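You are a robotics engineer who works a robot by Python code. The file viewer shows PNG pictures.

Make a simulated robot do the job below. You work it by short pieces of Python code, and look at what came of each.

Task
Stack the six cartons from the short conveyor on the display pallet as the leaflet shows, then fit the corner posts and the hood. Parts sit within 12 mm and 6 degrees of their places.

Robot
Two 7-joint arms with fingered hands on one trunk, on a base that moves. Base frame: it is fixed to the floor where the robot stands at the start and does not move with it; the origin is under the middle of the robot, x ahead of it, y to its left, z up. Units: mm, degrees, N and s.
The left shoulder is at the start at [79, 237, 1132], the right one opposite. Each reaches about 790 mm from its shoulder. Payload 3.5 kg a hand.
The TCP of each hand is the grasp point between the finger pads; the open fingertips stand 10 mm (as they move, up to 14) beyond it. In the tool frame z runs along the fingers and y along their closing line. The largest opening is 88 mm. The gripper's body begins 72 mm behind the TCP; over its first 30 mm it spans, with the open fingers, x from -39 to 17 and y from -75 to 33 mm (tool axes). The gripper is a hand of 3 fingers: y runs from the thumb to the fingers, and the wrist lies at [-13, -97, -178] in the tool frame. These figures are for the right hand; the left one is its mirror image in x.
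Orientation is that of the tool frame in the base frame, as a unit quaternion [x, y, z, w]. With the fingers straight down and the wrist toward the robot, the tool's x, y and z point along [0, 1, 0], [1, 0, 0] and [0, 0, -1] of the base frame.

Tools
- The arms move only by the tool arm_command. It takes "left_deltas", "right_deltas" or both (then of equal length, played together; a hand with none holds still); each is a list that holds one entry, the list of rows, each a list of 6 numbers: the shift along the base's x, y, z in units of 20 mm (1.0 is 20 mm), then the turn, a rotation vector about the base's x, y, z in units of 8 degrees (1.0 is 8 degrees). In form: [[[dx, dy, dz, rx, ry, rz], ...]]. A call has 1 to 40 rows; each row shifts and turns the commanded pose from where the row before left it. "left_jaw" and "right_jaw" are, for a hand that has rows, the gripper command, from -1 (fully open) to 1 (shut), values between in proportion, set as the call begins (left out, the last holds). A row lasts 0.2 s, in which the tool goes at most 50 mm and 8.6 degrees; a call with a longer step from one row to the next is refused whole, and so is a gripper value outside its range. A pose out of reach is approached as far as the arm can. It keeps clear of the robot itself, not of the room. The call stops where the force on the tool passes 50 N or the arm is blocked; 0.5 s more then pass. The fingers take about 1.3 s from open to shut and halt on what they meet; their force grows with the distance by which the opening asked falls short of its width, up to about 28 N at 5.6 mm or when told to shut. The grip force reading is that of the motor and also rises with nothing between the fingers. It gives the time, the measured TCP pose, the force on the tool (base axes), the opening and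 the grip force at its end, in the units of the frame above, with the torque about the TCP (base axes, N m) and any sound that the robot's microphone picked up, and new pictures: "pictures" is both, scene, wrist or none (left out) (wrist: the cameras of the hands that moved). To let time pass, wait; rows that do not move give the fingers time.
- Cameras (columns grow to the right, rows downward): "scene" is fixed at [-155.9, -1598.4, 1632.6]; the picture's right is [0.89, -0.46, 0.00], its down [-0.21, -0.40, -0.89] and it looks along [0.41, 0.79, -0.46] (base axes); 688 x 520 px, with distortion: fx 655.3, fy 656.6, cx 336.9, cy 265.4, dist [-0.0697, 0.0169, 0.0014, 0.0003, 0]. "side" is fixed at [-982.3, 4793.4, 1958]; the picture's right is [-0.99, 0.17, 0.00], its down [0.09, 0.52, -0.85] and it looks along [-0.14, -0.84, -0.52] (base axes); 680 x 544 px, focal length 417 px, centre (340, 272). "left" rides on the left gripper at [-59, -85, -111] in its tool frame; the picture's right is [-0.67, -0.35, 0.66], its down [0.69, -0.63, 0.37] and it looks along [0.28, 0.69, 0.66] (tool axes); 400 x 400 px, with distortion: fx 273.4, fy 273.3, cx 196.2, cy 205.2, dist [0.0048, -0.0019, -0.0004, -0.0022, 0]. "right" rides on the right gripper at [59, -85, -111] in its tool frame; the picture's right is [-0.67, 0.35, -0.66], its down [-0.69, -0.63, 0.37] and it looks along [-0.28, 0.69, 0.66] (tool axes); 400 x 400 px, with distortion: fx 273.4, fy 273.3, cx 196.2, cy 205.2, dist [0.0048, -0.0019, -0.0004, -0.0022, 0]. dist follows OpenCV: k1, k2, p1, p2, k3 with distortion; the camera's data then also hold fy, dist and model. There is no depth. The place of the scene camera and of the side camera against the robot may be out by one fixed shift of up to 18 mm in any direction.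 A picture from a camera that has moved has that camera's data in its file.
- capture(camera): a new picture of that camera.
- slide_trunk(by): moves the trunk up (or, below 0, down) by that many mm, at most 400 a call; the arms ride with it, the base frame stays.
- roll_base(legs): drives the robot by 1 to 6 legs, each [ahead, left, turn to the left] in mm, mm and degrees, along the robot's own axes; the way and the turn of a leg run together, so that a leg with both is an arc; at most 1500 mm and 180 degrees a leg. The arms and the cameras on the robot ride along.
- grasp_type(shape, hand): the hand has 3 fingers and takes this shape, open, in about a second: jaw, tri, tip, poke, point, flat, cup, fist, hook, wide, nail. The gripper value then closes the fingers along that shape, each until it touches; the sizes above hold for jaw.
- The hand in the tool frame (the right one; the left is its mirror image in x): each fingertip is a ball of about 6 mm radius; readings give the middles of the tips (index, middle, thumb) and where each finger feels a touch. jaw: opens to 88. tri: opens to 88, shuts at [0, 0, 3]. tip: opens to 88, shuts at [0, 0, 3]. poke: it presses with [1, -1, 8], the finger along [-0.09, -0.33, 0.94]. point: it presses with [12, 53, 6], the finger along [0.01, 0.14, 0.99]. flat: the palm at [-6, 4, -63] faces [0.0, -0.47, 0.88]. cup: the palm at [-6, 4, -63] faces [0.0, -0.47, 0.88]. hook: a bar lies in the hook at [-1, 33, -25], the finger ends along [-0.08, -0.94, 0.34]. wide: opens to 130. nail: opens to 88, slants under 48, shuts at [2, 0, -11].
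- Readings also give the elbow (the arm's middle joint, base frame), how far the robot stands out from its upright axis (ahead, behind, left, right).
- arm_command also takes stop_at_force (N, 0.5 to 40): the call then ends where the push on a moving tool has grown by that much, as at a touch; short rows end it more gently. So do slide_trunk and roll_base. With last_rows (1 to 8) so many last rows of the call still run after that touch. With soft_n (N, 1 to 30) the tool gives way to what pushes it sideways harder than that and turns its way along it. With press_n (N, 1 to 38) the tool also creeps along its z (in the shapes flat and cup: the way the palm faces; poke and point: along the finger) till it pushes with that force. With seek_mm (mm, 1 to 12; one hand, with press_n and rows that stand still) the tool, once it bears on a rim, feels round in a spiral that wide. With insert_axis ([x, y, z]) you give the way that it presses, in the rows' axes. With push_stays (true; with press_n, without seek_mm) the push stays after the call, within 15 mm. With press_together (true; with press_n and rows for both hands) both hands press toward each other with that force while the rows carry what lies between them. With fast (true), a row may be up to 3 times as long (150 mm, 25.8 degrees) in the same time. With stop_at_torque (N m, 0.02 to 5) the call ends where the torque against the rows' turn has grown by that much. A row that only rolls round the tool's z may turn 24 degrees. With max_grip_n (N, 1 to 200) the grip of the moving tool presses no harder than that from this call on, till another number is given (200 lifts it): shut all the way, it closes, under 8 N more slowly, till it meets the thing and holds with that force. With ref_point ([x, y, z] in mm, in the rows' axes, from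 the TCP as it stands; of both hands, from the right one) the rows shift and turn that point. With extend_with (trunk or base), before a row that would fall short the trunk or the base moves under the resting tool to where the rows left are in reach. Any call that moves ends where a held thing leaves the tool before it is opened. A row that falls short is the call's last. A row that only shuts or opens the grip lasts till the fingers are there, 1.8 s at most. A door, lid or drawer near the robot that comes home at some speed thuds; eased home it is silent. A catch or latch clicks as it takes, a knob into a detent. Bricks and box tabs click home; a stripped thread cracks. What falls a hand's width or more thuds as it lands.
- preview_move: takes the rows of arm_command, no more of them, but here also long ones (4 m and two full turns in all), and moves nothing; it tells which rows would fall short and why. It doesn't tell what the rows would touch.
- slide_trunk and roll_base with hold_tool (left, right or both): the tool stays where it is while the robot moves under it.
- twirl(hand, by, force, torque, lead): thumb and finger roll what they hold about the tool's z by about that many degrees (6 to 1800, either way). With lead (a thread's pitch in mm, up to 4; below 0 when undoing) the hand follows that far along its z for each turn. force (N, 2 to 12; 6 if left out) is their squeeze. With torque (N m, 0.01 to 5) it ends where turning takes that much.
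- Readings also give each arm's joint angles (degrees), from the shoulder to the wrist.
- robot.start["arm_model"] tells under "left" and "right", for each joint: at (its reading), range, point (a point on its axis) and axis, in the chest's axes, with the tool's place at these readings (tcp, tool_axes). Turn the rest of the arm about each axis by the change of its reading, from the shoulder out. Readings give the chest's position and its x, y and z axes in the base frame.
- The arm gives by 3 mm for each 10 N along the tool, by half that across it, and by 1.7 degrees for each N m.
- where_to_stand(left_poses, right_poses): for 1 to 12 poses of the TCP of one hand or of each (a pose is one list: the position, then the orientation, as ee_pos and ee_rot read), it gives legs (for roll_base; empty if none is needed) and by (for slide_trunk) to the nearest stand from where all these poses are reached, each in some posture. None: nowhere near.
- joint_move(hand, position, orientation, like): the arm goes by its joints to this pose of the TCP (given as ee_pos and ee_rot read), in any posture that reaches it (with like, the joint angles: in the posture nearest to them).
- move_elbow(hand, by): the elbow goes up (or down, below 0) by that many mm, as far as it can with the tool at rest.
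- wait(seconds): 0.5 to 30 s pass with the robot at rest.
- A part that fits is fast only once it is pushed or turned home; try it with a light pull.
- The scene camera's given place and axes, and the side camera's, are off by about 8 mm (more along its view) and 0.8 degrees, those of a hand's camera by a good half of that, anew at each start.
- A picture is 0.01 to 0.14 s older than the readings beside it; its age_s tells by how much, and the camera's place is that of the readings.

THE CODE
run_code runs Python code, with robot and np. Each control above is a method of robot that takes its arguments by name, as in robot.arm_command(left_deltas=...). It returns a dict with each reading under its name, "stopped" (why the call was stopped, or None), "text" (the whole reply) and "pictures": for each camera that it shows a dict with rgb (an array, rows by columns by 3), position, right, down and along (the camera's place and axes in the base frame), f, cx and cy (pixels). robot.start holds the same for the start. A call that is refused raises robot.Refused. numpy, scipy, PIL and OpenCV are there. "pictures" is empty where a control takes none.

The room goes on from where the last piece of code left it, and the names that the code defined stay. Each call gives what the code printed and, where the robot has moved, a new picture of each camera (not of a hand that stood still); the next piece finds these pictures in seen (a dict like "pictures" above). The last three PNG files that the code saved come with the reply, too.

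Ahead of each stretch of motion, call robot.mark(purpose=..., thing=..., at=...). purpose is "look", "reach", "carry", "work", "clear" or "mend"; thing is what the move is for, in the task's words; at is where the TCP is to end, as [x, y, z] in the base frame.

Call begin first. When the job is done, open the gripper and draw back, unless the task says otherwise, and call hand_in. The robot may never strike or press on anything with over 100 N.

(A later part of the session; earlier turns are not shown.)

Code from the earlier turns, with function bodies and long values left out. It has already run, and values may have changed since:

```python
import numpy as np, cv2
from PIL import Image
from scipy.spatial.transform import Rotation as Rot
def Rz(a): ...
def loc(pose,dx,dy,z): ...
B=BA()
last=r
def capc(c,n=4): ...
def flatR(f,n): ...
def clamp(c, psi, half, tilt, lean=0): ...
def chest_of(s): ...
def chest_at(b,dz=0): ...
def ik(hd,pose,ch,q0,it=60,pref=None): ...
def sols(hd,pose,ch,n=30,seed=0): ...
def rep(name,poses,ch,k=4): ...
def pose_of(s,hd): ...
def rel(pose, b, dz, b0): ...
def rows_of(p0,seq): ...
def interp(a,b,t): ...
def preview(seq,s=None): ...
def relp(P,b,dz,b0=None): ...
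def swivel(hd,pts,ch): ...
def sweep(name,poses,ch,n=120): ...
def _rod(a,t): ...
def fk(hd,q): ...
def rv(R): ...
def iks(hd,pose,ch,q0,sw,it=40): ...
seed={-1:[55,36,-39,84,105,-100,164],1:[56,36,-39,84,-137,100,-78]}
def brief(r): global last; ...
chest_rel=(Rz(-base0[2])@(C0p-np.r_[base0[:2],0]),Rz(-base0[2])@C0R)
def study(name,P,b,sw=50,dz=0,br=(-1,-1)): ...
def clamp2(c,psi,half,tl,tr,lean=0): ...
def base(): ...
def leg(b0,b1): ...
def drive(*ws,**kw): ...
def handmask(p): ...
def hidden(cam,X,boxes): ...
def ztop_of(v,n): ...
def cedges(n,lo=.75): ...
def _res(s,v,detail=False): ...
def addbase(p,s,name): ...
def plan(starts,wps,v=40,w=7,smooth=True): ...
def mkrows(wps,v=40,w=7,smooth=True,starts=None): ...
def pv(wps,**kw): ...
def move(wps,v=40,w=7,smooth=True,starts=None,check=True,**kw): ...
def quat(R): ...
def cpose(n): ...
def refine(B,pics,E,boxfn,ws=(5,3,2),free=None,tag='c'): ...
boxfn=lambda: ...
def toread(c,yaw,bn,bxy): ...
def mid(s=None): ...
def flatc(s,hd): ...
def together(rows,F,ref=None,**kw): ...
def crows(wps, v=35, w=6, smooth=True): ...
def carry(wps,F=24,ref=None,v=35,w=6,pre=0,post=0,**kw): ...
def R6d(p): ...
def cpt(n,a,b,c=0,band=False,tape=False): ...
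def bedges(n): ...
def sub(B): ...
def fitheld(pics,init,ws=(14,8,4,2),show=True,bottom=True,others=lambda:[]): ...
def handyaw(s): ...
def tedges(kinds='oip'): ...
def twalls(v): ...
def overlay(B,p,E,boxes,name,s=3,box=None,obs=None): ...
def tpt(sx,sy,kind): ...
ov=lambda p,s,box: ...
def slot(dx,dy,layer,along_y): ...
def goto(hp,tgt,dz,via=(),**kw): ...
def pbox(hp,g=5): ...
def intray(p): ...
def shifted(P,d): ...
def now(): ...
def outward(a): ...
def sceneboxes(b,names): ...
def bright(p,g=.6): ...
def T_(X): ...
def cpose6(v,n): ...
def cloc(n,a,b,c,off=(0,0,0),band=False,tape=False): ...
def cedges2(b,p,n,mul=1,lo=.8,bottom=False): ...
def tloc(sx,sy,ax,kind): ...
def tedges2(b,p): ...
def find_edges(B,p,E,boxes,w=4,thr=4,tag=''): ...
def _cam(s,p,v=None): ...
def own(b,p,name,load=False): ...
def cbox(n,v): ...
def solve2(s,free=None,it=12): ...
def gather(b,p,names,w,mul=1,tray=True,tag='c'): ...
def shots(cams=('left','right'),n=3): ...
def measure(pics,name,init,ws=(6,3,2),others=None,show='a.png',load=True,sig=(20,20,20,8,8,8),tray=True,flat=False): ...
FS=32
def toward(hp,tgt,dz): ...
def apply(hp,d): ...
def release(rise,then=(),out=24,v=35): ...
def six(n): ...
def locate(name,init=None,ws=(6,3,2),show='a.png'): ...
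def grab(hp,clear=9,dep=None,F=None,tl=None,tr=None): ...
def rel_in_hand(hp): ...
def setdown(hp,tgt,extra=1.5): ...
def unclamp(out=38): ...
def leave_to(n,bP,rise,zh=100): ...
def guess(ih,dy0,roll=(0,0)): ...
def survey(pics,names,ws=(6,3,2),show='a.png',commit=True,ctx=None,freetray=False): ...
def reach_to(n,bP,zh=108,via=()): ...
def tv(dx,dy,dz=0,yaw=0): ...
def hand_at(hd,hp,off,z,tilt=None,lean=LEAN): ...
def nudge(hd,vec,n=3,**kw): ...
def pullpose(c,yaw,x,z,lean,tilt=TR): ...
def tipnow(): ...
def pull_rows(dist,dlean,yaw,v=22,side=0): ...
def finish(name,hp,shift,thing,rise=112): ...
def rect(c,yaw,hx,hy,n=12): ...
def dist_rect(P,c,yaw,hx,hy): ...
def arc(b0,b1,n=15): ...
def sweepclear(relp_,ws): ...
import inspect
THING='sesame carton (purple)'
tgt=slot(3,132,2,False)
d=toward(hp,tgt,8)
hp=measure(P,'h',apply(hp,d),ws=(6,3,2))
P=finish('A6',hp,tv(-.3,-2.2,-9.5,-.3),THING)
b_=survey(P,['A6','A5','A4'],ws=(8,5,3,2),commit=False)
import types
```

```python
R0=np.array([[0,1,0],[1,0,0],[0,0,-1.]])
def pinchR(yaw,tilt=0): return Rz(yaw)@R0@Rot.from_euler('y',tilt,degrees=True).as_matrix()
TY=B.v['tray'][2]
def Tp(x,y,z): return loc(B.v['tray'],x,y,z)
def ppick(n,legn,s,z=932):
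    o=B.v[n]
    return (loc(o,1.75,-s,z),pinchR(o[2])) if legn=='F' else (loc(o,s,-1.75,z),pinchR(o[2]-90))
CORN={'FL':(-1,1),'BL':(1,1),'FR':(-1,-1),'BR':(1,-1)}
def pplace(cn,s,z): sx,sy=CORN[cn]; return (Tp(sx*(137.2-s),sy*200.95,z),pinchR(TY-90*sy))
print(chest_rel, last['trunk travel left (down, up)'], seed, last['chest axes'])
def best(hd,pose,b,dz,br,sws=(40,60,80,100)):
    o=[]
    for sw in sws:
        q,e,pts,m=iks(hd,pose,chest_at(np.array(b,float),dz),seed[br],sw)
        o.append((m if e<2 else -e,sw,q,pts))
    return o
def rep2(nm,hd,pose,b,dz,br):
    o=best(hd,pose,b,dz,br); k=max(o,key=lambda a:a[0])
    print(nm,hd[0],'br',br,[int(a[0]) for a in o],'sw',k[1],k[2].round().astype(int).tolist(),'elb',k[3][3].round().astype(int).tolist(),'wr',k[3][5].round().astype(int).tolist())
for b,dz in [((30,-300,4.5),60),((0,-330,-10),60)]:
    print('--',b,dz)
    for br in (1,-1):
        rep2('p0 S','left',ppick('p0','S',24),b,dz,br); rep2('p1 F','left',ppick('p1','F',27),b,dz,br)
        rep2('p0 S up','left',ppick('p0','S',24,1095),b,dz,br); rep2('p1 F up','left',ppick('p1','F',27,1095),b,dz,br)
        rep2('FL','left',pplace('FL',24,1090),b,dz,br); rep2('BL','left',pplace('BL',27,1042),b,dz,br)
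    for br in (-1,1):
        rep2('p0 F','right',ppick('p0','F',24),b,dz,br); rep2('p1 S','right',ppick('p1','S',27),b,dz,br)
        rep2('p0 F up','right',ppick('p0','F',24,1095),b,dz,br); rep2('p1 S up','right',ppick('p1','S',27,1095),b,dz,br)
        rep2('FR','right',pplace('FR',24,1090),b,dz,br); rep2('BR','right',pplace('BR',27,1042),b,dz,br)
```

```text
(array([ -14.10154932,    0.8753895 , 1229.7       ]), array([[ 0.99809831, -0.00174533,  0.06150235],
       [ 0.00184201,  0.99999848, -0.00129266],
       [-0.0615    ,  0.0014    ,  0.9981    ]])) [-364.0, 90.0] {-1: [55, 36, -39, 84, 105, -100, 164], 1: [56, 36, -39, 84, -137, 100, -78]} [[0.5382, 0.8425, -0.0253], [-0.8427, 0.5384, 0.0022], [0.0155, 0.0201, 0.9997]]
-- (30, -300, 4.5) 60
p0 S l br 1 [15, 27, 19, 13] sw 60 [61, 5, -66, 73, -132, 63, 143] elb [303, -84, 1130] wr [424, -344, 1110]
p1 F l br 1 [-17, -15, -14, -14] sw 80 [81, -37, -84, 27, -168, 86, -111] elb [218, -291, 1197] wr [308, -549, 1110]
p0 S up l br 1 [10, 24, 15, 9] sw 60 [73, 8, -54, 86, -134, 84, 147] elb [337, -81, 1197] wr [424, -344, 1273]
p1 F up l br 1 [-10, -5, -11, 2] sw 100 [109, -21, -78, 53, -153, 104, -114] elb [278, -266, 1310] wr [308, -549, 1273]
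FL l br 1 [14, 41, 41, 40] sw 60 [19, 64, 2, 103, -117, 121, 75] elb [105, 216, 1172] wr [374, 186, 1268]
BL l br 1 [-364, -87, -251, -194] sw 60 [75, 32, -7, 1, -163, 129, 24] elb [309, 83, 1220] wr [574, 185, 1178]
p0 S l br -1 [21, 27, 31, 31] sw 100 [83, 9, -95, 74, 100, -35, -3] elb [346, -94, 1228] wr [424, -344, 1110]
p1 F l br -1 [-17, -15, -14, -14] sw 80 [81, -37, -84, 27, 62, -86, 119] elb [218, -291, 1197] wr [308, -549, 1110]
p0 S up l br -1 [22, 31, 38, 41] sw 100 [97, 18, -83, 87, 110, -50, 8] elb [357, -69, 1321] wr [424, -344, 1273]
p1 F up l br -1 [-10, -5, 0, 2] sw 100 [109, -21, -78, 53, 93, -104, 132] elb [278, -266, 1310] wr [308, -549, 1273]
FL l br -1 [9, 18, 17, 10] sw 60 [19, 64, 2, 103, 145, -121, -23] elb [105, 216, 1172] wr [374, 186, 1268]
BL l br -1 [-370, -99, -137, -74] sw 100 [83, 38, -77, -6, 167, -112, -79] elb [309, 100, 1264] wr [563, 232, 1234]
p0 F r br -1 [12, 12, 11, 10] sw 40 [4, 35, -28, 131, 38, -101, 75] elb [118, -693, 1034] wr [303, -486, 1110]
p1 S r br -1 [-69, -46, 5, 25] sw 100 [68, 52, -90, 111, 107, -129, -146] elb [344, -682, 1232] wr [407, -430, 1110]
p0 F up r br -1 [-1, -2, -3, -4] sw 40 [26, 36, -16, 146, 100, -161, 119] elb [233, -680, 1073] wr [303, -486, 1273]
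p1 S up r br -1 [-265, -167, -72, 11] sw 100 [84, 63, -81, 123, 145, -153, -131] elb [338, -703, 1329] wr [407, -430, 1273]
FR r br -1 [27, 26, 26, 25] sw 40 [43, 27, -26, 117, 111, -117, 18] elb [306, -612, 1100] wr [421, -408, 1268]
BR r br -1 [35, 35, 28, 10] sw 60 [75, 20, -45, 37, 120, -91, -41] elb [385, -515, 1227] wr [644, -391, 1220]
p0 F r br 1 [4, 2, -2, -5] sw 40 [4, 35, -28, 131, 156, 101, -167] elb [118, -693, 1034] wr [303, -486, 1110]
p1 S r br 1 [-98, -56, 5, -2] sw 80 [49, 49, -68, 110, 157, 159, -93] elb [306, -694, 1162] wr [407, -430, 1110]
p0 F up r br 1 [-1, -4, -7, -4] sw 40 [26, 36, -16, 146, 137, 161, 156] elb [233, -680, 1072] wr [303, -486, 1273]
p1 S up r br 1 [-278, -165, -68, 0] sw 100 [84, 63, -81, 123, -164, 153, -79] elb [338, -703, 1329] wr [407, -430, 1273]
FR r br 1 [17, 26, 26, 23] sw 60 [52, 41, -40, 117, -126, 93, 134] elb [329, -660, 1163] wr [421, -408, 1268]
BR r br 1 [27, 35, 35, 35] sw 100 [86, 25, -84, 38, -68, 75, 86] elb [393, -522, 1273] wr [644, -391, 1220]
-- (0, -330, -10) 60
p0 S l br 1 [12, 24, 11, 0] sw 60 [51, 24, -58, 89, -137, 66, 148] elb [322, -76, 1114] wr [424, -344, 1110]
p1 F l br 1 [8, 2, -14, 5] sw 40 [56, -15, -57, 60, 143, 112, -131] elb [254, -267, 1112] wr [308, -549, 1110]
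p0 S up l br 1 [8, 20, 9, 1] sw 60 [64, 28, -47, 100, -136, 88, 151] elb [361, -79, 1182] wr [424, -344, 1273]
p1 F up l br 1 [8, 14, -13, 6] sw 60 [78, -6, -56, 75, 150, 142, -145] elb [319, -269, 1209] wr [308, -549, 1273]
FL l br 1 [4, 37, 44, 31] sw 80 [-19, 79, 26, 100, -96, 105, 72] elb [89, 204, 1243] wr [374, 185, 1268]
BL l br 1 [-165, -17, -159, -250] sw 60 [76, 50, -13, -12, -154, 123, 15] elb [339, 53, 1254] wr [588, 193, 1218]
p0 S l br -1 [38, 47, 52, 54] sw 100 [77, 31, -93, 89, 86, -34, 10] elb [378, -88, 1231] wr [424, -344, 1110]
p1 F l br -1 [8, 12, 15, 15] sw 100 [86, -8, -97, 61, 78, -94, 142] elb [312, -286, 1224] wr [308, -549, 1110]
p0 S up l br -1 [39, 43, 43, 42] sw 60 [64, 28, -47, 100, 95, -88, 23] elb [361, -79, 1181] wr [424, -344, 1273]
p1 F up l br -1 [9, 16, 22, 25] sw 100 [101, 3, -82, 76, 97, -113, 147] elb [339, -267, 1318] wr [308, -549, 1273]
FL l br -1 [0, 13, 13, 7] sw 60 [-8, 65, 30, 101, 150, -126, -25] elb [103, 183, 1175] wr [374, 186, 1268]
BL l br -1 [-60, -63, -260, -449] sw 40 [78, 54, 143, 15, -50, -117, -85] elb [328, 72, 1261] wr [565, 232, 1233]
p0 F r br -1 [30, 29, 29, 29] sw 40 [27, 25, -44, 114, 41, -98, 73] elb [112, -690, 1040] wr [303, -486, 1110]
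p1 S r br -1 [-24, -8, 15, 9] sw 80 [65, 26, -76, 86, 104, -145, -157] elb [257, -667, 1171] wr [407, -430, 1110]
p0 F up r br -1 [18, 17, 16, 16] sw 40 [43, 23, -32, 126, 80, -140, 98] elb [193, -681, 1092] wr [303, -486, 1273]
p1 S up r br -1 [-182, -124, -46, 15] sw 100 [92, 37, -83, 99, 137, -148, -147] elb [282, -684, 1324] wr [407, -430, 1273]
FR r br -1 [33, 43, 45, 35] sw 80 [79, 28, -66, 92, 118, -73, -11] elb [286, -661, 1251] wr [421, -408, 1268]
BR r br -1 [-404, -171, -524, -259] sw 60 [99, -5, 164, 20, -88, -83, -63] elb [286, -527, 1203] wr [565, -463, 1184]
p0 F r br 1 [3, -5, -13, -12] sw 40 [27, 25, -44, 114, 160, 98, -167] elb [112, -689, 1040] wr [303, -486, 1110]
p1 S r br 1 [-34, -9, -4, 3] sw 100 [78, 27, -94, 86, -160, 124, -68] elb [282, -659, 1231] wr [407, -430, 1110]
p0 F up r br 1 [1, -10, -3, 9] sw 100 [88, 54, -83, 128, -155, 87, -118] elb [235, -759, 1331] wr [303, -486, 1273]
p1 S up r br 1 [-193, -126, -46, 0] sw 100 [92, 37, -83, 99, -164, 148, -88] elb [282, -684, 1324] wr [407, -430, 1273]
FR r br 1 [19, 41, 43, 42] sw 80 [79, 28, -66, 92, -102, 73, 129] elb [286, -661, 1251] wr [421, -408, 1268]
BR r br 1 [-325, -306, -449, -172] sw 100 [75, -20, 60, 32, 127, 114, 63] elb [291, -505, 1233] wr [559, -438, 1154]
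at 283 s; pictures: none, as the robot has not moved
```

```python
def over(x,y,yaw,z=1350): return (Tp(x,y,z),pinchR(TY+yaw))
for b,dz in [((25,-210,-28),146),((25,-260,-20),146)]:
    print('--',b,dz)
    for br in (1,-1):
        rep2('p0 F','left',ppick('p0','F',27),b,dz,br); rep2('p0 F up','left',ppick('p0','F',27,1345),b,dz,br)
        rep2('over','left',over(0,0,-50),b,dz,br); rep2('BL up','left',pplace('BL',27,1345),b,dz,br); rep2('BL','left',pplace('BL',27,1042),b,dz,br)
        rep2('p1 S','left',ppick('p1','S',24),b,dz,br);rep2('p1 S up','left',ppick('p1','S',24,1345),b,dz,br); rep2('over','left',over(-100,0,-90),b,dz,br)
        rep2('FL up','left',pplace('FL',24,1345),b,dz,br); rep2('FL','left',pplace('FL',24,1042),b,dz,br)
    br=-1
    rep2('p2 F','right',ppick('p2','F',24),b,dz,br); rep2('p3 F','right',ppick('p3','F',24),b,dz,br); rep2('p3 F up','right',ppick('p3','F',24,1095),b,dz,br)
    rep2('FR','right',pplace('FR',24,1042),b,dz,br)
for b in [(30,-330,40),(30,-300,30),(30,-400,45)]:
    rep2('BR180 %s'%(b,),'right',(Tp(135.45,-202.7+24,1042),pinchR(TY+180)),b,146,-1)
```

```text
-- (25, -210, -28) 146
p0 F l br 1 [16, 4, -15, 2] sw 40 [47, -7, -59, 59, 142, 109, -116] elb [299, -181, 1161] wr [301, -464, 1110]
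p0 F up l br 1 [-123, -102, -36, 0] sw 100 [111, 20, -70, 84, -164, 145, -125] elb [403, -196, 1493] wr [301, -464, 1523]
over l br 1 [1, 1, -6, -1] sw 60 [32, 78, 12, 128, -132, 118, 171] elb [388, 194, 1350] wr [439, -26, 1528]
BL up l br 1 [-7, 30, 47, -64] sw 80 [4, 98, 17, 73, -91, 117, 77] elb [329, 239, 1426] wr [597, 203, 1523]
BL l br 1 [18, 43, 66, 65] sw 80 [1, 70, 0, 72, -97, 88, 72] elb [316, 231, 1269] wr [597, 203, 1220]
p1 S l br 1 [13, 9, -1, -6] sw 40 [50, 0, -46, 50, -151, 53, 152] elb [338, -163, 1175] wr [429, -428, 1110]
p1 S up l br 1 [-2, 12, 2, -3] sw 60 [88, 18, -40, 76, -143, 102, 160] elb [434, -177, 1383] wr [429, -428, 1523]
over l br 1 [8, 9, 10, -43] sw 80 [4, 96, 33, 133, -82, 86, 148] elb [327, 242, 1422] wr [403, -14, 1528]
FL up l br 1 [15, 20, -4, -30] sw 60 [-44, 69, 83, 124, -91, 123, 100] elb [176, 298, 1348] wr [374, 185, 1523]
FL l br 1 [10, 21, 20, 11] sw 60 [-35, 34, 37, 122, -128, 107, 75] elb [92, 224, 1186] wr [374, 185, 1220]
p0 F l br -1 [16, 20, 20, 16] sw 80 [66, -1, -88, 59, 63, -102, 151] elb [351, -205, 1225] wr [301, -463, 1110]
p0 F up l br -1 [-123, -76, -28, 0] sw 100 [111, 20, -70, 84, 132, -145, 171] elb [403, -196, 1493] wr [301, -464, 1523]
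over l br -1 [13, 16, 16, 14] sw 80 [24, 95, 11, 127, 123, -92, 57] elb [350, 226, 1420] wr [439, -26, 1528]
BL up l br -1 [2, 1, -3, -66] sw 40 [27, 76, 29, 75, -152, 161, 55] elb [376, 204, 1339] wr [597, 203, 1523]
BL l br -1 [42, 39, 29, 16] sw 40 [8, 48, 28, 73, 118, -121, -40] elb [313, 173, 1185] wr [597, 203, 1220]
p1 S l br -1 [23, 28, 30, 31] sw 100 [72, 8, -97, 51, 85, -26, 15] elb [393, -185, 1259] wr [429, -428, 1110]
p1 S up l br -1 [30, 41, 49, 46] sw 80 [97, 26, -57, 77, 108, -85, 39] elb [444, -155, 1434] wr [429, -428, 1523]
over l br -1 [4, 9, 10, -43] sw 80 [4, 96, 32, 133, 148, -86, 18] elb [327, 242, 1421] wr [403, -14, 1528]
FL up l br -1 [-7, -10, -6, -30] sw 80 [-70, 70, 93, 124, 171, -104, -18] elb [130, 299, 1422] wr [374, 185, 1523]
FL l br -1 [20, 21, 20, 11] sw 60 [-35, 34, 37, 123, 120, -108, -36] elb [92, 224, 1185] wr [374, 186, 1220]
p2 F r br -1 [48, 58, 65, 64] sw 80 [45, 43, -60, 73, 67, -39, 18] elb [49, -671, 1217] wr [315, -654, 1110]
p3 F r br -1 [49, 51, 51, 51] sw 100 [56, 45, -78, 54, 107, -28, -17] elb [82, -679, 1258] wr [322, -737, 1110]
p3 F up r br -1 [58, 65, 65, 63] sw 60 [45, 47, -29, 78, 85, -73, 11] elb [39, -691, 1244] wr [321, -737, 1273]
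FR r br -1 [29, 37, 41, 27] sw 80 [70, 19, -75, 76, 123, -71, -43] elb [196, -579, 1274] wr [421, -409, 1220]
-- (25, -260, -20) 146
p0 F l br 1 [18, 5, -12, 0] sw 40 [44, -5, -63, 67, 141, 110, -120] elb [288, -179, 1149] wr [301, -464, 1110]
p0 F up l br 1 [-136, -104, -33, 2] sw 100 [112, 20, -69, 90, -162, 143, -124] elb [396, -194, 1495] wr [301, -464, 1523]
over l br 1 [7, 8, -1, -5] sw 60 [38, 77, 6, 122, -128, 113, 164] elb [343, 179, 1350] wr [439, -26, 1528]
BL up l br 1 [-3, 24, 39, 47] sw 100 [95, 99, -91, 62, -74, 112, 63] elb [313, 185, 1482] wr [597, 203, 1523]
BL l br 1 [17, 43, 54, 55] sw 100 [30, 77, -42, 57, -75, 84, 59] elb [326, 186, 1314] wr [597, 203, 1220]
p1 S l br 1 [14, 14, 3, -5] sw 40 [48, 0, -49, 55, -149, 55, 147] elb [322, -168, 1168] wr [429, -428, 1110]
p1 S up l br 1 [0, 15, 5, 0] sw 60 [88, 16, -40, 80, -141, 102, 157] elb [422, -179, 1380] wr [429, -428, 1523]
over l br 1 [14, 15, 16, -61] sw 80 [18, 96, 17, 128, -80, 89, 137] elb [278, 221, 1420] wr [403, -14, 1528]
FL up l br 1 [3, 29, 3, -29] sw 60 [-33, 76, 71, 114, -97, 129, 89] elb [158, 262, 1350] wr [374, 185, 1523]
FL l br 1 [9, 30, 30, 21] sw 60 [-27, 43, 32, 113, -127, 111, 69] elb [89, 198, 1189] wr [374, 185, 1220]
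p0 F l br -1 [18, 21, 21, 16] sw 60 [54, -1, -77, 67, 48, -109, 142] elb [325, -186, 1182] wr [301, -464, 1110]
p0 F up l br -1 [-133, -81, -25, 3] sw 100 [112, 20, -69, 90, 130, -143, 168] elb [396, -194, 1495] wr [301, -464, 1523]
over l br -1 [7, 21, 21, -1] sw 80 [37, 94, -4, 122, 125, -89, 46] elb [305, 205, 1421] wr [439, -26, 1528]
BL up l br -1 [-3, 0, -6, -15] sw 60 [46, 84, -7, 60, 165, -140, -14] elb [341, 182, 1395] wr [597, 203, 1523]
BL l br -1 [42, 36, 24, 10] sw 40 [22, 51, 18, 57, 117, -121, -49] elb [318, 137, 1212] wr [597, 203, 1220]
p1 S l br -1 [23, 28, 30, 30] sw 80 [64, 8, -82, 55, 77, -36, 7] elb [373, -171, 1226] wr [429, -428, 1110]
p1 S up l br -1 [28, 39, 47, 44] sw 80 [97, 25, -56, 80, 110, -85, 36] elb [429, -155, 1433] wr [429, -428, 1523]
over l br -1 [2, 12, 12, -61] sw 80 [17, 96, 17, 128, 152, -89, 9] elb [278, 221, 1420] wr [403, -14, 1528]
FL up l br -1 [3, -11, -8, -29] sw 40 [-8, 69, 63, 115, -127, 160, 76] elb [213, 240, 1292] wr [374, 185, 1523]
FL l br -1 [25, 30, 30, 21] sw 60 [-27, 43, 32, 113, 125, -111, -39] elb [89, 198, 1189] wr [374, 186, 1220]
p2 F r br -1 [51, 55, 55, 54] sw 60 [25, 40, -37, 88, 53, -55, 27] elb [36, -699, 1162] wr [315, -654, 1110]
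p3 F r br -1 [53, 64, 68, 67] sw 80 [35, 51, -49, 76, 70, -40, 13] elb [54, -738, 1215] wr [322, -737, 1110]
p3 F up r br -1 [47, 47, 47, 46] sw 40 [28, 38, -5, 96, 75, -93, 22] elb [54, -705, 1174] wr [322, -737, 1273]
FR r br -1 [32, 41, 46, 36] sw 80 [69, 23, -75, 84, 115, -65, -33] elb [235, -621, 1271] wr [421, -408, 1220]
BR180 (30, -330, 40) r br -1 [-269, -112, -214, -147] sw 60 [63, 30, -1, 13, 99, -149, -94] elb [473, -378, 1271] wr [731, -274, 1198]
BR180 (30, -300, 30) r br -1 [-309, -242, -208, -282] sw 80 [72, 26, 24, -6, 50, -129, -115] elb [454, -403, 1274] wr [710, -328, 1168]
BR180 (30, -400, 45) r br -1 [-169, -98, -375, -116] sw 60 [62, 28, 7, 20, 149, 155, -34] elb [474, -407, 1270] wr [722, -270, 1219]
at 283 s; pictures: none, as the robot has not moved
```

```python
def P_T(x,y,z,yaw): return (Tp(x,y,z),pinchR(TY+yaw))
for b,dz in [((-30,-320,-10),104),((-30,-300,-5),104)]:
    print('--',b,dz)
    rep2('p0 S','left',ppick('p0','S',24),b,dz,1); rep2('p0 S up','left',ppick('p0','S',24,1095),b,dz,1)
    for y in (-230,-100,30,150): rep2('front %d'%y,'left',P_T(-172,y,1095,-90),b,dz,1)
    rep2('FL','left',pplace('FL',24,1042),b,dz,1)
    rep2('p1 F','left',ppick('p1','F',27),b,dz,-1); rep2('p1 F up','left',ppick('p1','F',27,1095),b,dz,-1)
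    rep2('p2 F','right',ppick('p2','F',24),b,dz,-1); rep2('p2 F up','right',ppick('p2','F',24,1095),b,dz,-1)
    rep2('FR','right',pplace('FR',24,1042),b,dz,-1); rep2('p3 S','right',ppick('p3','S',27),b,dz,-1); rep2('p3 S up','right',ppick('p3','S',27,1095),b,dz,-1)
print([intray(B.v[n]) for n in ('p0','p1','p2','p3')])
```

```text
-- (-30, -320, -10) 104
p0 S l br 1 [18, 33, 23, 17] sw 60 [52, 19, -59, 73, -130, 59, 139] elb [289, -94, 1153] wr [424, -344, 1110]
p0 S up l br 1 [11, 26, 15, 9] sw 60 [62, 25, -50, 90, -134, 81, 146] elb [326, -81, 1213] wr [424, -344, 1273]
front -230 l br 1 [8, 20, 6, -6] sw 60 [48, 40, -44, 119, -139, 87, 152] elb [288, 18, 1186] wr [349, -249, 1273]
front -100 l br 1 [15, 14, 13, 13] sw 40 [21, 37, -10, 129, -148, 116, 117] elb [185, 61, 1111] wr [339, -119, 1273]
front 30 l br 1 [16, 17, 17, 16] sw 80 [1, 76, -2, 127, -102, 78, 115] elb [112, 198, 1258] wr [329, 10, 1273]
front 150 l br 1 [15, 29, 29, 30] sw 100 [-33, 89, 21, 114, -77, 73, 85] elb [55, 217, 1342] wr [320, 130, 1273]
FL l br 1 [11, 40, 52, 52] sw 80 [-6, 72, 6, 92, -100, 96, 69] elb [88, 199, 1241] wr [374, 185, 1220]
p1 F l br -1 [2, 5, 6, 6] sw 80 [73, -16, -85, 38, 58, -86, 125] elb [241, -289, 1213] wr [308, -549, 1110]
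p1 F up l br -1 [8, 14, 19, 21] sw 100 [97, -1, -86, 65, 89, -103, 138] elb [301, -269, 1334] wr [308, -549, 1273]
p2 F r br -1 [46, 46, 45, 45] sw 40 [18, 31, -18, 97, 48, -75, 33] elb [35, -713, 1084] wr [315, -654, 1110]
p2 F up r br -1 [30, 30, 29, 28] sw 40 [29, 37, -11, 113, 71, -108, 53] elb [84, -744, 1128] wr [315, -654, 1273]
FR r br -1 [32, 40, 46, 34] sw 80 [73, 24, -71, 79, 116, -66, -26] elb [249, -637, 1252] wr [421, -408, 1220]
p3 S r br -1 [28, 18, 11, 8] sw 40 [39, 22, -28, 71, 43, -126, 143] elb [143, -669, 1118] wr [422, -598, 1110]
p3 S up r br -1 [-26, -15, -6, 0] sw 100 [80, 54, -82, 90, 105, -124, 172] elb [195, -762, 1340] wr [422, -598, 1273]
-- (-30, -300, -5) 104
p0 S l br 1 [21, 32, 30, 28] sw 60 [57, 9, -62, 61, -125, 57, 134] elb [274, -105, 1165] wr [424, -344, 1110]
p0 S up l br 1 [13, 29, 20, 15] sw 60 [68, 17, -52, 80, -132, 79, 143] elb [310, -85, 1224] wr [424, -344, 1273]
front -230 l br 1 [8, 21, 7, -3] sw 60 [54, 33, -49, 112, -138, 85, 151] elb [282, 19, 1192] wr [349, -249, 1273]
front -100 l br 1 [15, 19, 18, 16] sw 60 [37, 49, -33, 125, -130, 90, 136] elb [211, 121, 1181] wr [339, -119, 1273]
front 30 l br 1 [19, 19, 18, 17] sw 40 [14, 41, 4, 125, -143, 125, 96] elb [118, 125, 1115] wr [329, 10, 1273]
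front 150 l br 1 [18, 29, 29, 29] sw 80 [-4, 76, 5, 115, -97, 89, 91] elb [51, 232, 1261] wr [320, 130, 1273]
FL l br 1 [13, 41, 51, 50] sw 80 [9, 73, -8, 92, -99, 93, 74] elb [90, 219, 1241] wr [374, 185, 1220]
p1 F l br -1 [-191, -340, -345, -314] sw 40 [66, -41, 24, 6, -56, -69, 98] elb [144, -314, 1212] wr [272, -545, 1099]
p1 F up l br -1 [-1, 4, 7, 9] sw 100 [100, -14, -85, 48, 88, -97, 127] elb [257, -272, 1328] wr [308, -549, 1273]
p2 F r br -1 [43, 43, 43, 42] sw 40 [11, 32, -9, 100, 50, -75, 29] elb [33, -698, 1081] wr [315, -654, 1110]
p2 F up r br -1 [27, 27, 27, 25] sw 40 [22, 40, -2, 116, 74, -109, 51] elb [82, -733, 1124] wr [315, -655, 1273]
FR r br -1 [39, 49, 50, 38] sw 80 [68, 33, -69, 87, 114, -66, -24] elb [259, -644, 1249] wr [421, -408, 1220]
p3 S r br -1 [29, 18, 11, 7] sw 40 [32, 27, -21, 77, 43, -127, 142] elb [142, -664, 1109] wr [422, -598, 1110]
p3 S up r br -1 [-32, -5, -6, 0] sw 100 [75, 64, -79, 95, 104, -124, 172] elb [195, -761, 1341] wr [422, -598, 1273]
[(array([-129.1, -329.2]), np.float64(0.0)), (array([-129.1, -413.7]), np.float64(0.8)), (array([-129.8, -498.5]), np.float64(-0.2)), (array([-129.6, -582.3]), np.float64(-0.6))]
at 283 s; pictures: none, as the robot has not moved
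```

```python
Sa=(-30,-320,-10)
print('max X_T',max((Rz(-4.5)@np.r_[b[:2],0])[0] for b in arc(base(),Sa)))
r=robot.slide_trunk(by=44); brief(r)
move([shifted(now(),[0,0,64])],v=25)
assert mid()[0][2]>1070
robot.mark(purpose='reach',thing='corner post',at=ppick('p0','S',24)[0].round().tolist())
drive(Sa)
```

```text
max X_T 29.182033363570063
t 284.1 stopped: None base [28.7, -86.7, 57.2] chest [18.8, -107.5, 1333.5]
  l [387.2, 35.5, 1075.5] F [0.4, 0.0, 0.4] T [-0.03, -0.01, 0.01] q [80, 3, -82, 97, -140, 69, 46] elb [67, 262, 1271]
  r [589.6, 34.1, 1076.2] F [-0.6, 0.1, 0.2] T [0.01, -0.05, 0.02] q [45, 78, -56, 74, 147, -100, 81] elb [543, -232, 1314]
t 286.3 stopped: None base [28.7, -86.7, 57.2] chest [18.5, -107.8, 1333.4]
  l [386.2, 35.5, 1137.9] F [-0.3, -0.4, -0.7] T [0.0, -0.01, 0.02] q [86, 6, -76, 100, -134, 75, 44] elb [73, 268, 1313]
  r [588.1, 33.7, 1142.2] F [-0.4, -0.6, -0.6] T [-0.02, 0.03, 0.02] q [51, 84, -56, 77, 154, -107, 88] elb [544, -243, 1346]
  | left joints allow a turn about the tool's z of: [50.0, -120.0]
  | right joints allow a turn about the tool's z of: [30.0, -80.0]
   err l [-1.   0.  -1.6] [ 0.1 -0.  -0. ]
   err r [-1.5 -0.4  2. ] [ 0.1 -0.1  0.2]
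t 289.9 stopped: None base [-33.7, -320.0, -11.1] chest [-56.9, -313.3, 1333.6]
  l [210.8, -606.7, 1138.9] F [0.5, -0.9, -0.6] T [-0.04, 0.01, -0.02] q [86, 6, -76, 100, -134, 75, 44] elb [314, -226, 1314]
  r [281.8, -794.7, 1142.1] F [-0.4, -0.4, 0.0] T [0.0, 0.03, -0.01] q [51, 84, -56, 77, 154, -107, 88] elb [15, -851, 1346]
at 290 s; pictures: scene, right, left, side
```

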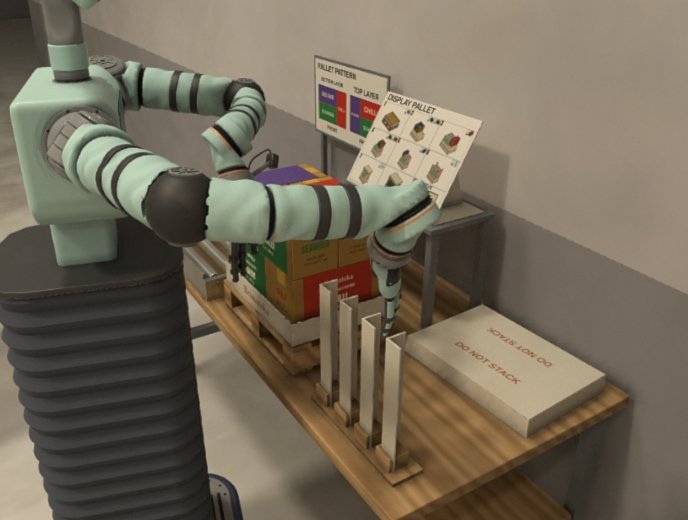

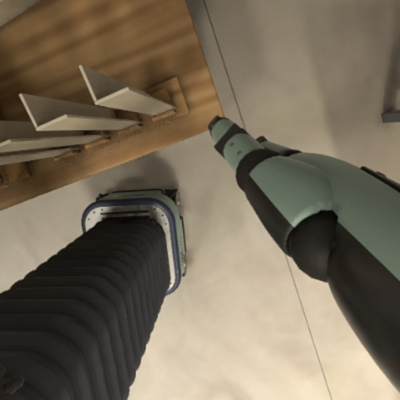

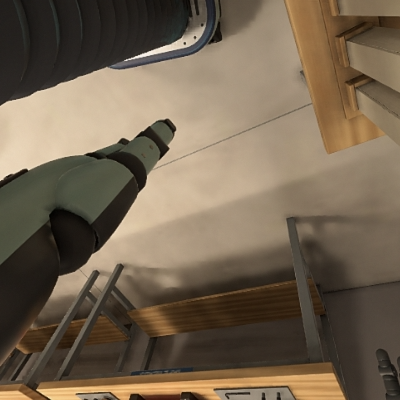

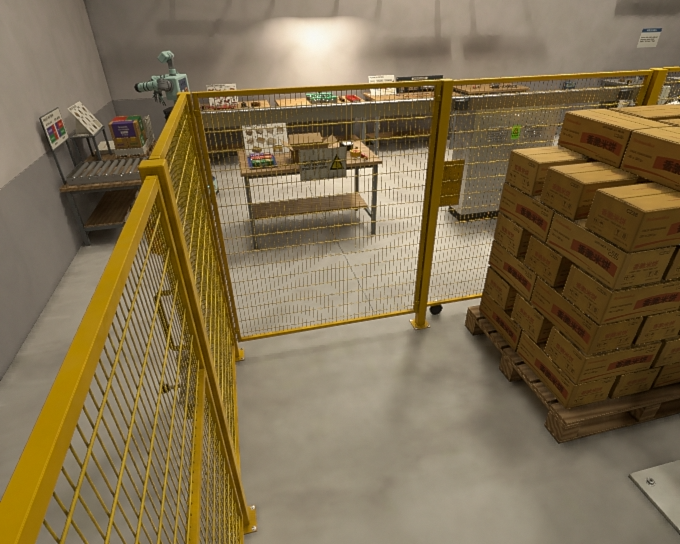

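```python
try:
    r=robot.grasp_type(shape='jaw',hand='both'); brief(r)
except robot.Refused as e:
    print(e)
    for h_ in ('left','right'): r=robot.grasp_type(shape='jaw',hand=h_)
    brief(r)
print(last['left_fingertips'],last['right_fingertips'],last['left_opening'])
N=now(); G={'left':ppick('p0','S',24,978),'right':ppick('p2','F',24,990)}
for h_ in G: print(h_,np.degrees(rv(G[h_][1]@N[h_][1].T)).round(),N[h_][1].round(2).T.tolist())
W1={h_:interp(N[h_],G[h_],.7) for h_ in G}; W1={h_:(W1[h_][0]+[0,0,25],W1[h_][1]) for h_ in G}
pv([W1,G],v=30,w=7)
```

```text
no such shape or hand
t 291.7 stopped: None base [-33.6, -319.9, -11.1] chest [-56.7, -316.0, 1333.9]
  l [208.9, -606.8, 1140.0] F [0.3, 0.2, 1.4] T [0.01, 0.0, -0.05] q [86, 6, -76, 100, -134, 75, 44] elb [314, -226, 1314]
  r [281.0, -795.4, 1142.4] F [0.2, -0.6, 0.2] T [-0.01, 0.01, -0.02] q [51, 84, -56, 77, 154, -107, 88] elb [15, -851, 1346]
[[-4.8, 48.6, 2.2], [8.9, 50.5, 2.8], [0.0, -49.6, 0.3]] [[4.7, 51.6, 1.0], [-9.1, 51.1, 2.9], [8.1, -42.5, 3.3]] 83.2
left [ -4.  84. 129.] [[-0.87, -0.42, 0.27], [-0.41, 0.3, -0.86], [0.28, -0.85, -0.44]]
right [-40. -52.  56.] [[0.89, 0.43, 0.17], [0.34, -0.36, -0.87], [-0.31, 0.83, -0.46]]
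24 rows: every row is in reach
at 292 s; pictures: scene, left, side
```

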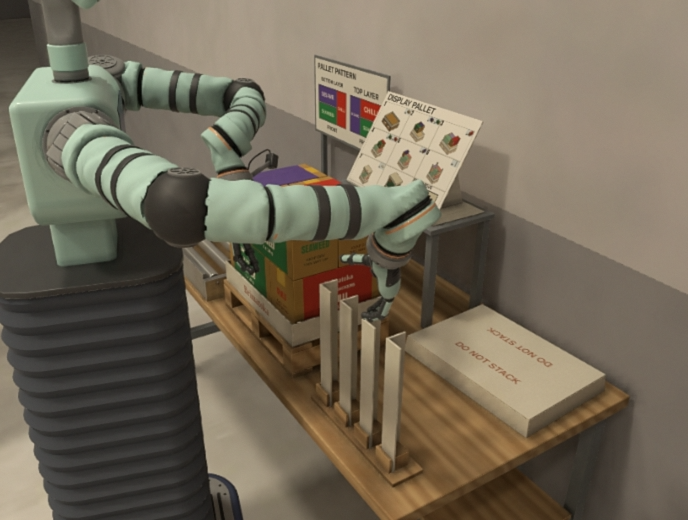

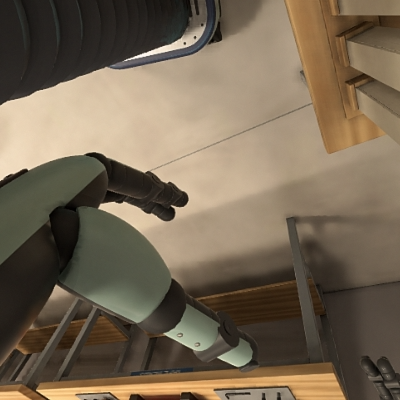

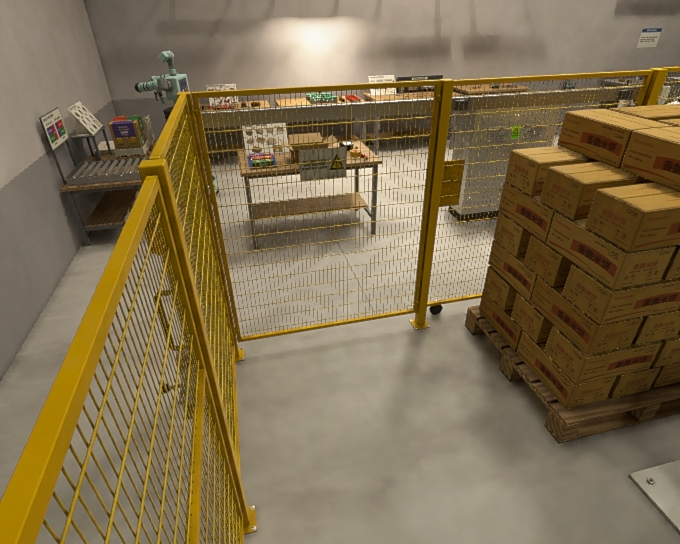

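```python
def handballs(hd,pose):
    m=1 if hd=='right' else -1
    L=[((59*m,-85,-111),28),((-13*m,-97,-178),52),((-11*m,-20,-87),45),((-11*m,-55,-105),42),((-12*m,-70,-140),45),((0,25,-45),18),((0,-30,-45),18),((0,0,-12),0)]
    return np.array([pose[0]+pose[1]@np.array(a,float) for a,_ in L]),np.array([r for _,r in L])
def boxd(X,c,R,hf):
    d=np.abs((np.atleast_2d(X)-c)@R)-hf; return np.linalg.norm(np.maximum(d,0),axis=1)+np.minimum(d.max(1),0)
LEFTP=['p0','p1','p2','p3']
def obstacles(skip=()):
    o={'stack':(Tp(0,0,870),Rz(TY),np.array([137,203,157.])),'tray':(Tp(0,0,700),Rz(TY),np.array([142,207,75.])),'stand':(Rz(4.5)@np.array([900,-128,780.]),Rz(4.5),np.array([141,226,156.]))}
    for n in LEFTP: o[n]=(loc(B.v[n],21.6,-21.6,783),Rz(B.v[n][2]),np.array([21.6,21.6,158]))
    return {k:v for k,v in o.items() if k not in skip}
def clear(wps,skip=(),**kw):
    _,path=mkrows(wps,**kw); out={}
    for q in path:
        for hd in q:
            X,r=handballs(hd,q[hd])
            for k,bx in obstacles(skip).items():
                d=boxd(X,*bx)-r; out[hd[0]+'-'+k]=min(out.get(hd[0]+'-'+k,(1e9,0)),(round(d.min()),int(d.argmin())))
    print({k:v for k,v in out.items() if v[0]<70}); return min(v[0] for v in out.values())
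def jawv(mm): return 1-2*mm/88
if clear([W1,G],v=30,w=7)>15:
    move([W1,G],v=30,w=7,left_jaw=jawv(28),right_jaw=jawv(28))
    print(last['left_fingertips'],last['right_fingertips'],last['left_opening'])
```

```text
{'l-stack': (50, 3), 'l-p0': (49, 7), 'r-p2': (61, 7)}
t 297.3 stopped: None base [-33.6, -319.9, -11.1] chest [-55.7, -312.8, 1335.7]
  l [419.4, -440.9, 975.6] F [-0.3, 0.1, 0.4] T [0.01, -0.02, -0.01] q [45, 16, -44, 77, -142, 75, 132] elb [266, -102, 1142]
  r [410.1, -634.2, 990.6] F [-0.7, 0.7, 0.2] T [0.02, -0.01, -0.02] q [39, 56, -53, 102, 58, -63, 59] elb [71, -800, 1213]
  | left joints allow a turn about the tool's z of: [60.0, -20.0]
  | right joints allow a turn about the tool's z of: [130.0, -260.0]
   err l [ 0.4  0.8 -2.4] [-0.   0.1 -0.3]
   err r [-0.8  0.3  0.6] [ 0.1  0.3 -0.3]
[[-4.1, 20.0, 3.1], [9.4, 20.0, 3.5], [-0.2, -20.9, 2.2]] [[4.8, 20.2, 3.0], [-9.8, 20.1, 2.3], [0.2, -19.8, 3.1]] 27.8
at 297 s; pictures: scene, right, left, side
```

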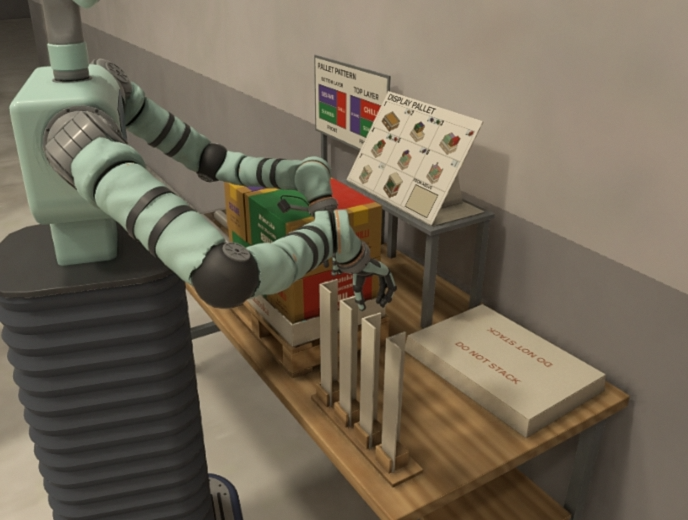

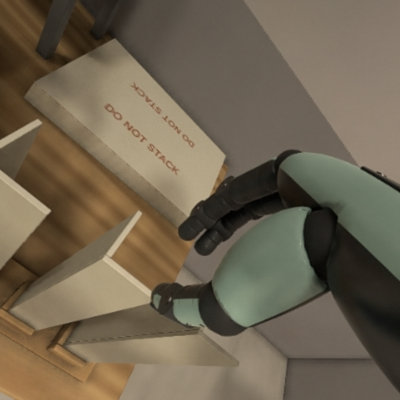

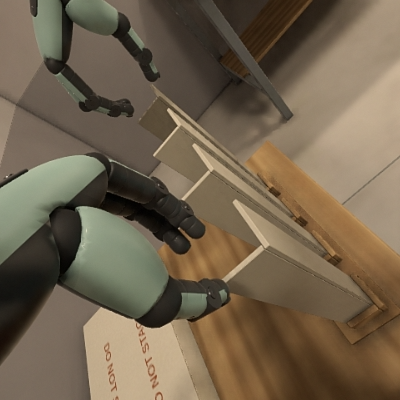

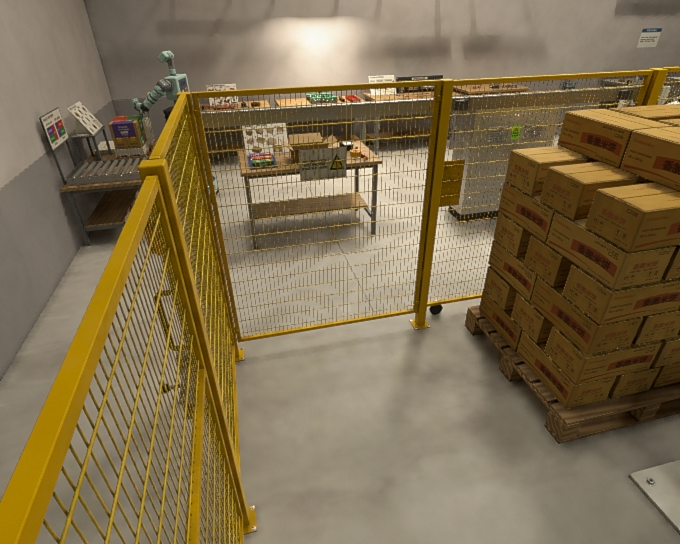

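```python
JL=np.array([(0,182),(50,158),(98,148),(116,160),(160,178),(208,218),(210,238),(192,256),(172,256),(172,276),(226,276),(234,298),(200,322),(170,324),(150,332),(100,310),(58,290),(0,380)])
JR=np.c_[399-JL[:,0],JL[:,1]-2]
def jshots(cams=('left','right'),n=3,shut=()):
    P=shots(cams,n)
    for p in P:
        if p['cam']=='scene': continue
        p['nohand']=True; p['poly']=[JL if p['cam']=='left' else JR]
    return P
B.par('pst',[43.2,3.5,315.])
def PV(v):
    L,t,H=v['pst']; return np.array([(0,0),(L,0),(L,-t),(t,-t),(t,-L),(0,-L)])
def pp6(v,n): a=v[n]; return a[:3],R6d(a)
def pvert(n,i,zf,dz=0):
    def f(v): o,R=pp6(v,n); return o+R@np.r_[PV(v)[i],-zf*v['pst'][2]+dz]
    return f
def pmix(n,i,j,a,zf):
    def f(v): o,R=pp6(v,n); V=PV(v); return o+R@np.r_[V[i]+(V[j]-V[i])*a,-zf*v['pst'][2]]
    return f
def pboxes(n,v):
    o,R=pp6(v,n); L,t,H=v['pst']
    return [(o+R@[L/2,-t/2,-H/2],R,np.array([L/2,t/2,H/2])+.6),(o+R@[t/2,-L/2,-H/2],R,np.array([t/2,L/2,H/2])+.6)]
NRM=np.array([(0,1),(1,0),(0,-1),(1,0),(0,-1),(-1,0)])
def pedges(b,p,n,lo=.97,bottom=True):
    o,R=pp6(b.v,n); cl=R.T@(b.cam(p)['position']-o); V=PV(b.v); E=[]
    vis=[(cl[:2]-V[i])@NRM[i]>0 for i in range(6)]
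    for i in range(6):
        a,c=vis[i-1],vis[i]
        if i!=3 and a!=c:
            for z0,z1,k in ((.01,.3,16),(.3,lo,16)): E.append((pvert(n,i,z0),pvert(n,i,z1),k,'grad',1))
        if i==0 and a and c:
            for z0,z1,k in ((.01,.3,12),(.3,lo,12)): E.append((pvert(n,i,z0),pvert(n,i,z1),k,'grad',2.5))
        j=(i+1)%6; lng=i not in (1,4)
        E.append((pmix(n,i,j,.04,0),pmix(n,i,j,.96,0),12 if lng else 2,'grad',1.2))
        if bottom and lng and vis[i]: E.append((pmix(n,i,j,.04,1),pmix(n,i,j,.96,1),8,'grad',1))
    return E
def fitposts(P,names,ws=(6,3,2),shape=False,show='a.png',boxs=None,commit=True,s=3):
    b=sub(B); fr=list(names)
    for n in names: b.par(n,B.v[n],(8,8,8,4,.5,.5))
    if shape: b.par('pst',B.v['pst'],(2,1,.01)); fr.append('pst')
    for p in P:
        if p['cam']!='scene': own(b,p,p['own']); fr.append(p['own'])
    for w in ws:
        bx=sum([pboxes(n,b.v) for n in names],[]); EE=[sum([pedges(b,p,n,.8,False) for n in names],[]) for p in P]
        b.obs=sum([find_edges(b,p,e,bx,w) for p,e in zip(P,EE)],[]); b.solve(fr)
    if show: Image.fromarray(np.hstack([overlay(b,p,e,bx,None,s,bb) for p,e,bb in zip(P,EE,boxs or [None]*3)])).save(show)
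    b.show(fr); print(b.stat)
    if commit:
        for n in fr:
            if not n.startswith('o_'): B.par(n,b.v[n])
    return b
for i in range(4): a=B.v['p%d'%i]; B.par('q%d'%i,[a[0]+3,a[1],941,a[2],0,0])
PH=jshots()
b=fitposts(PH,['q0','q1','q2','q3'],ws=(),show=None) if False else None
bx=sum([pboxes('q%d'%i,B.v) for i in range(4)],[])
Image.fromarray(np.hstack([overlay(B,p,sum([pedges(B,p,'q%d'%i) for i in range(4)],[]),bx,None,3,bb) for p,bb in zip(PH,[(120,70,400,350),(0,100,280,380)])])).save('a.png')
```

```text
at 297 s; pictures: a.png
```

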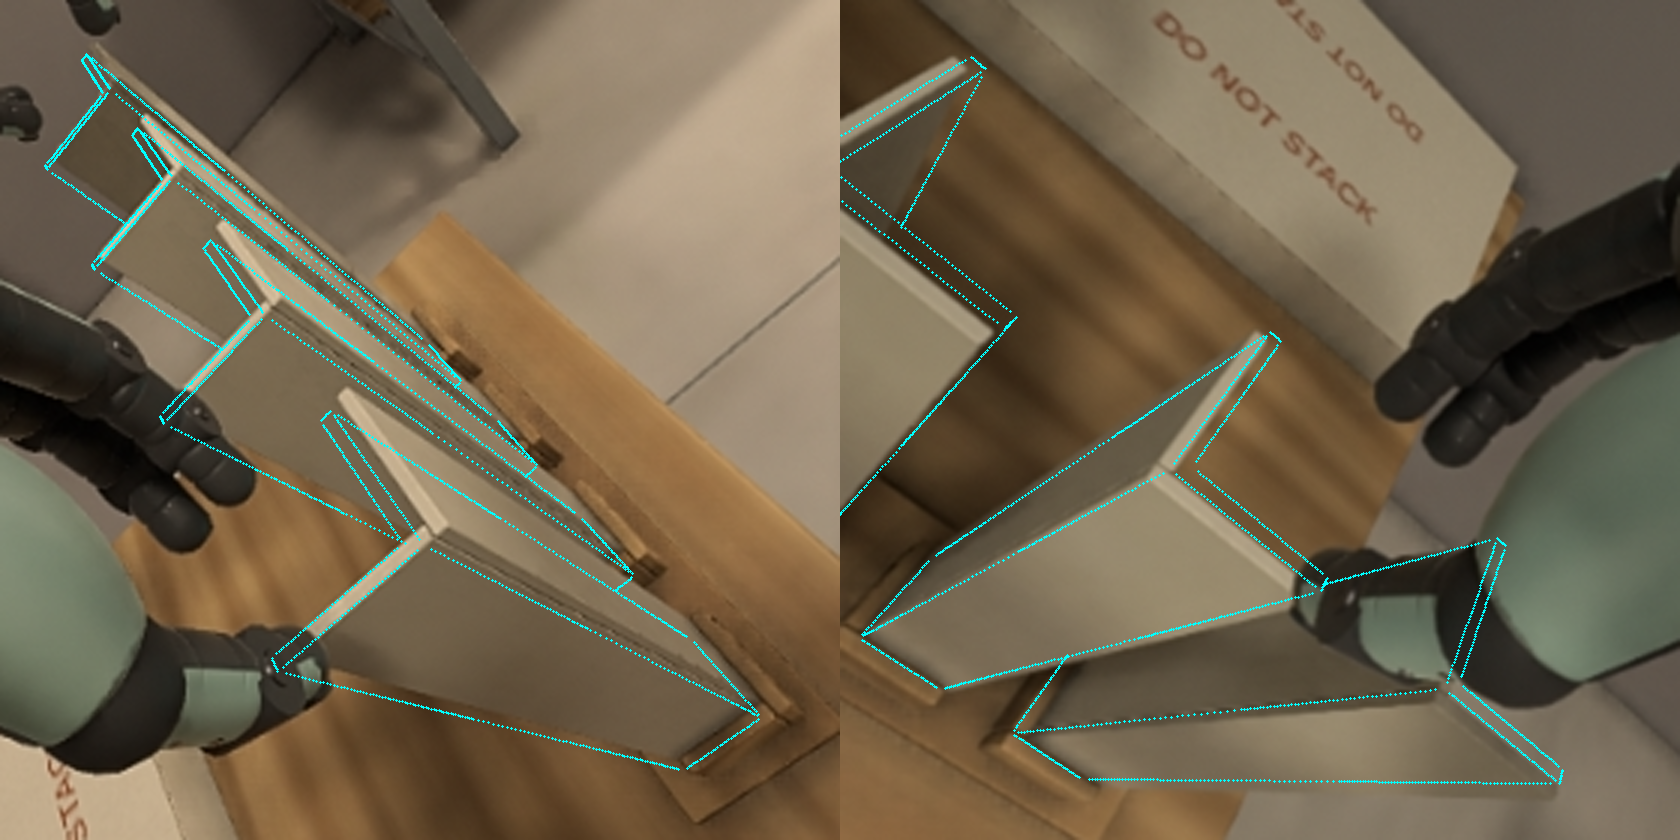

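```python
for i in range(4): a=B.v['p%d'%i]; B.par('q%d'%i,[a[0]-1.5,a[1],941,a[2],0,0])
b=fitposts(PH,['q0','q1','q2','q3'],ws=(5,3,2,1.5),shape=True,boxs=[(120,70,400,350),(0,100,280,380)])
```

```text
q0 [ 391.5 -441.1  942.7    4.3    0.1    0.1] +- [0.7 0.8 1.3 0.3 0.2 0.1]
q1 [ 398.1 -524.3  943.2    4.1   -0.     0.1] +- [0.7 0.7 1.  0.2 0.1 0.1]
q2 [ 404.4 -607.6  943.     4.1    0.2   -0. ] +- [0.7 0.9 1.1 0.2 0.1 0.1]
q3 [ 411.8 -692.4  941.5    3.5   -0.8   -0.8] +- [0.9 1.5 1.3 0.3 0.3 0.2]
pst [ 44.4   3.7 315. ] +- [0.3 0.1 0. ]
o_s104 [-0.4  0.5  0.4  0.   0.   0.2] +- [0.6 0.7 0.7 0.1 0.1 0.1]
o_s105 [-0.1  0.3 -0.6 -0.  -0.  -0.2] +- [0.7 0.7 0.6 0.1 0.1 0.1]
(725, 0.2, 0.0)
at 297 s; pictures: a.png
```

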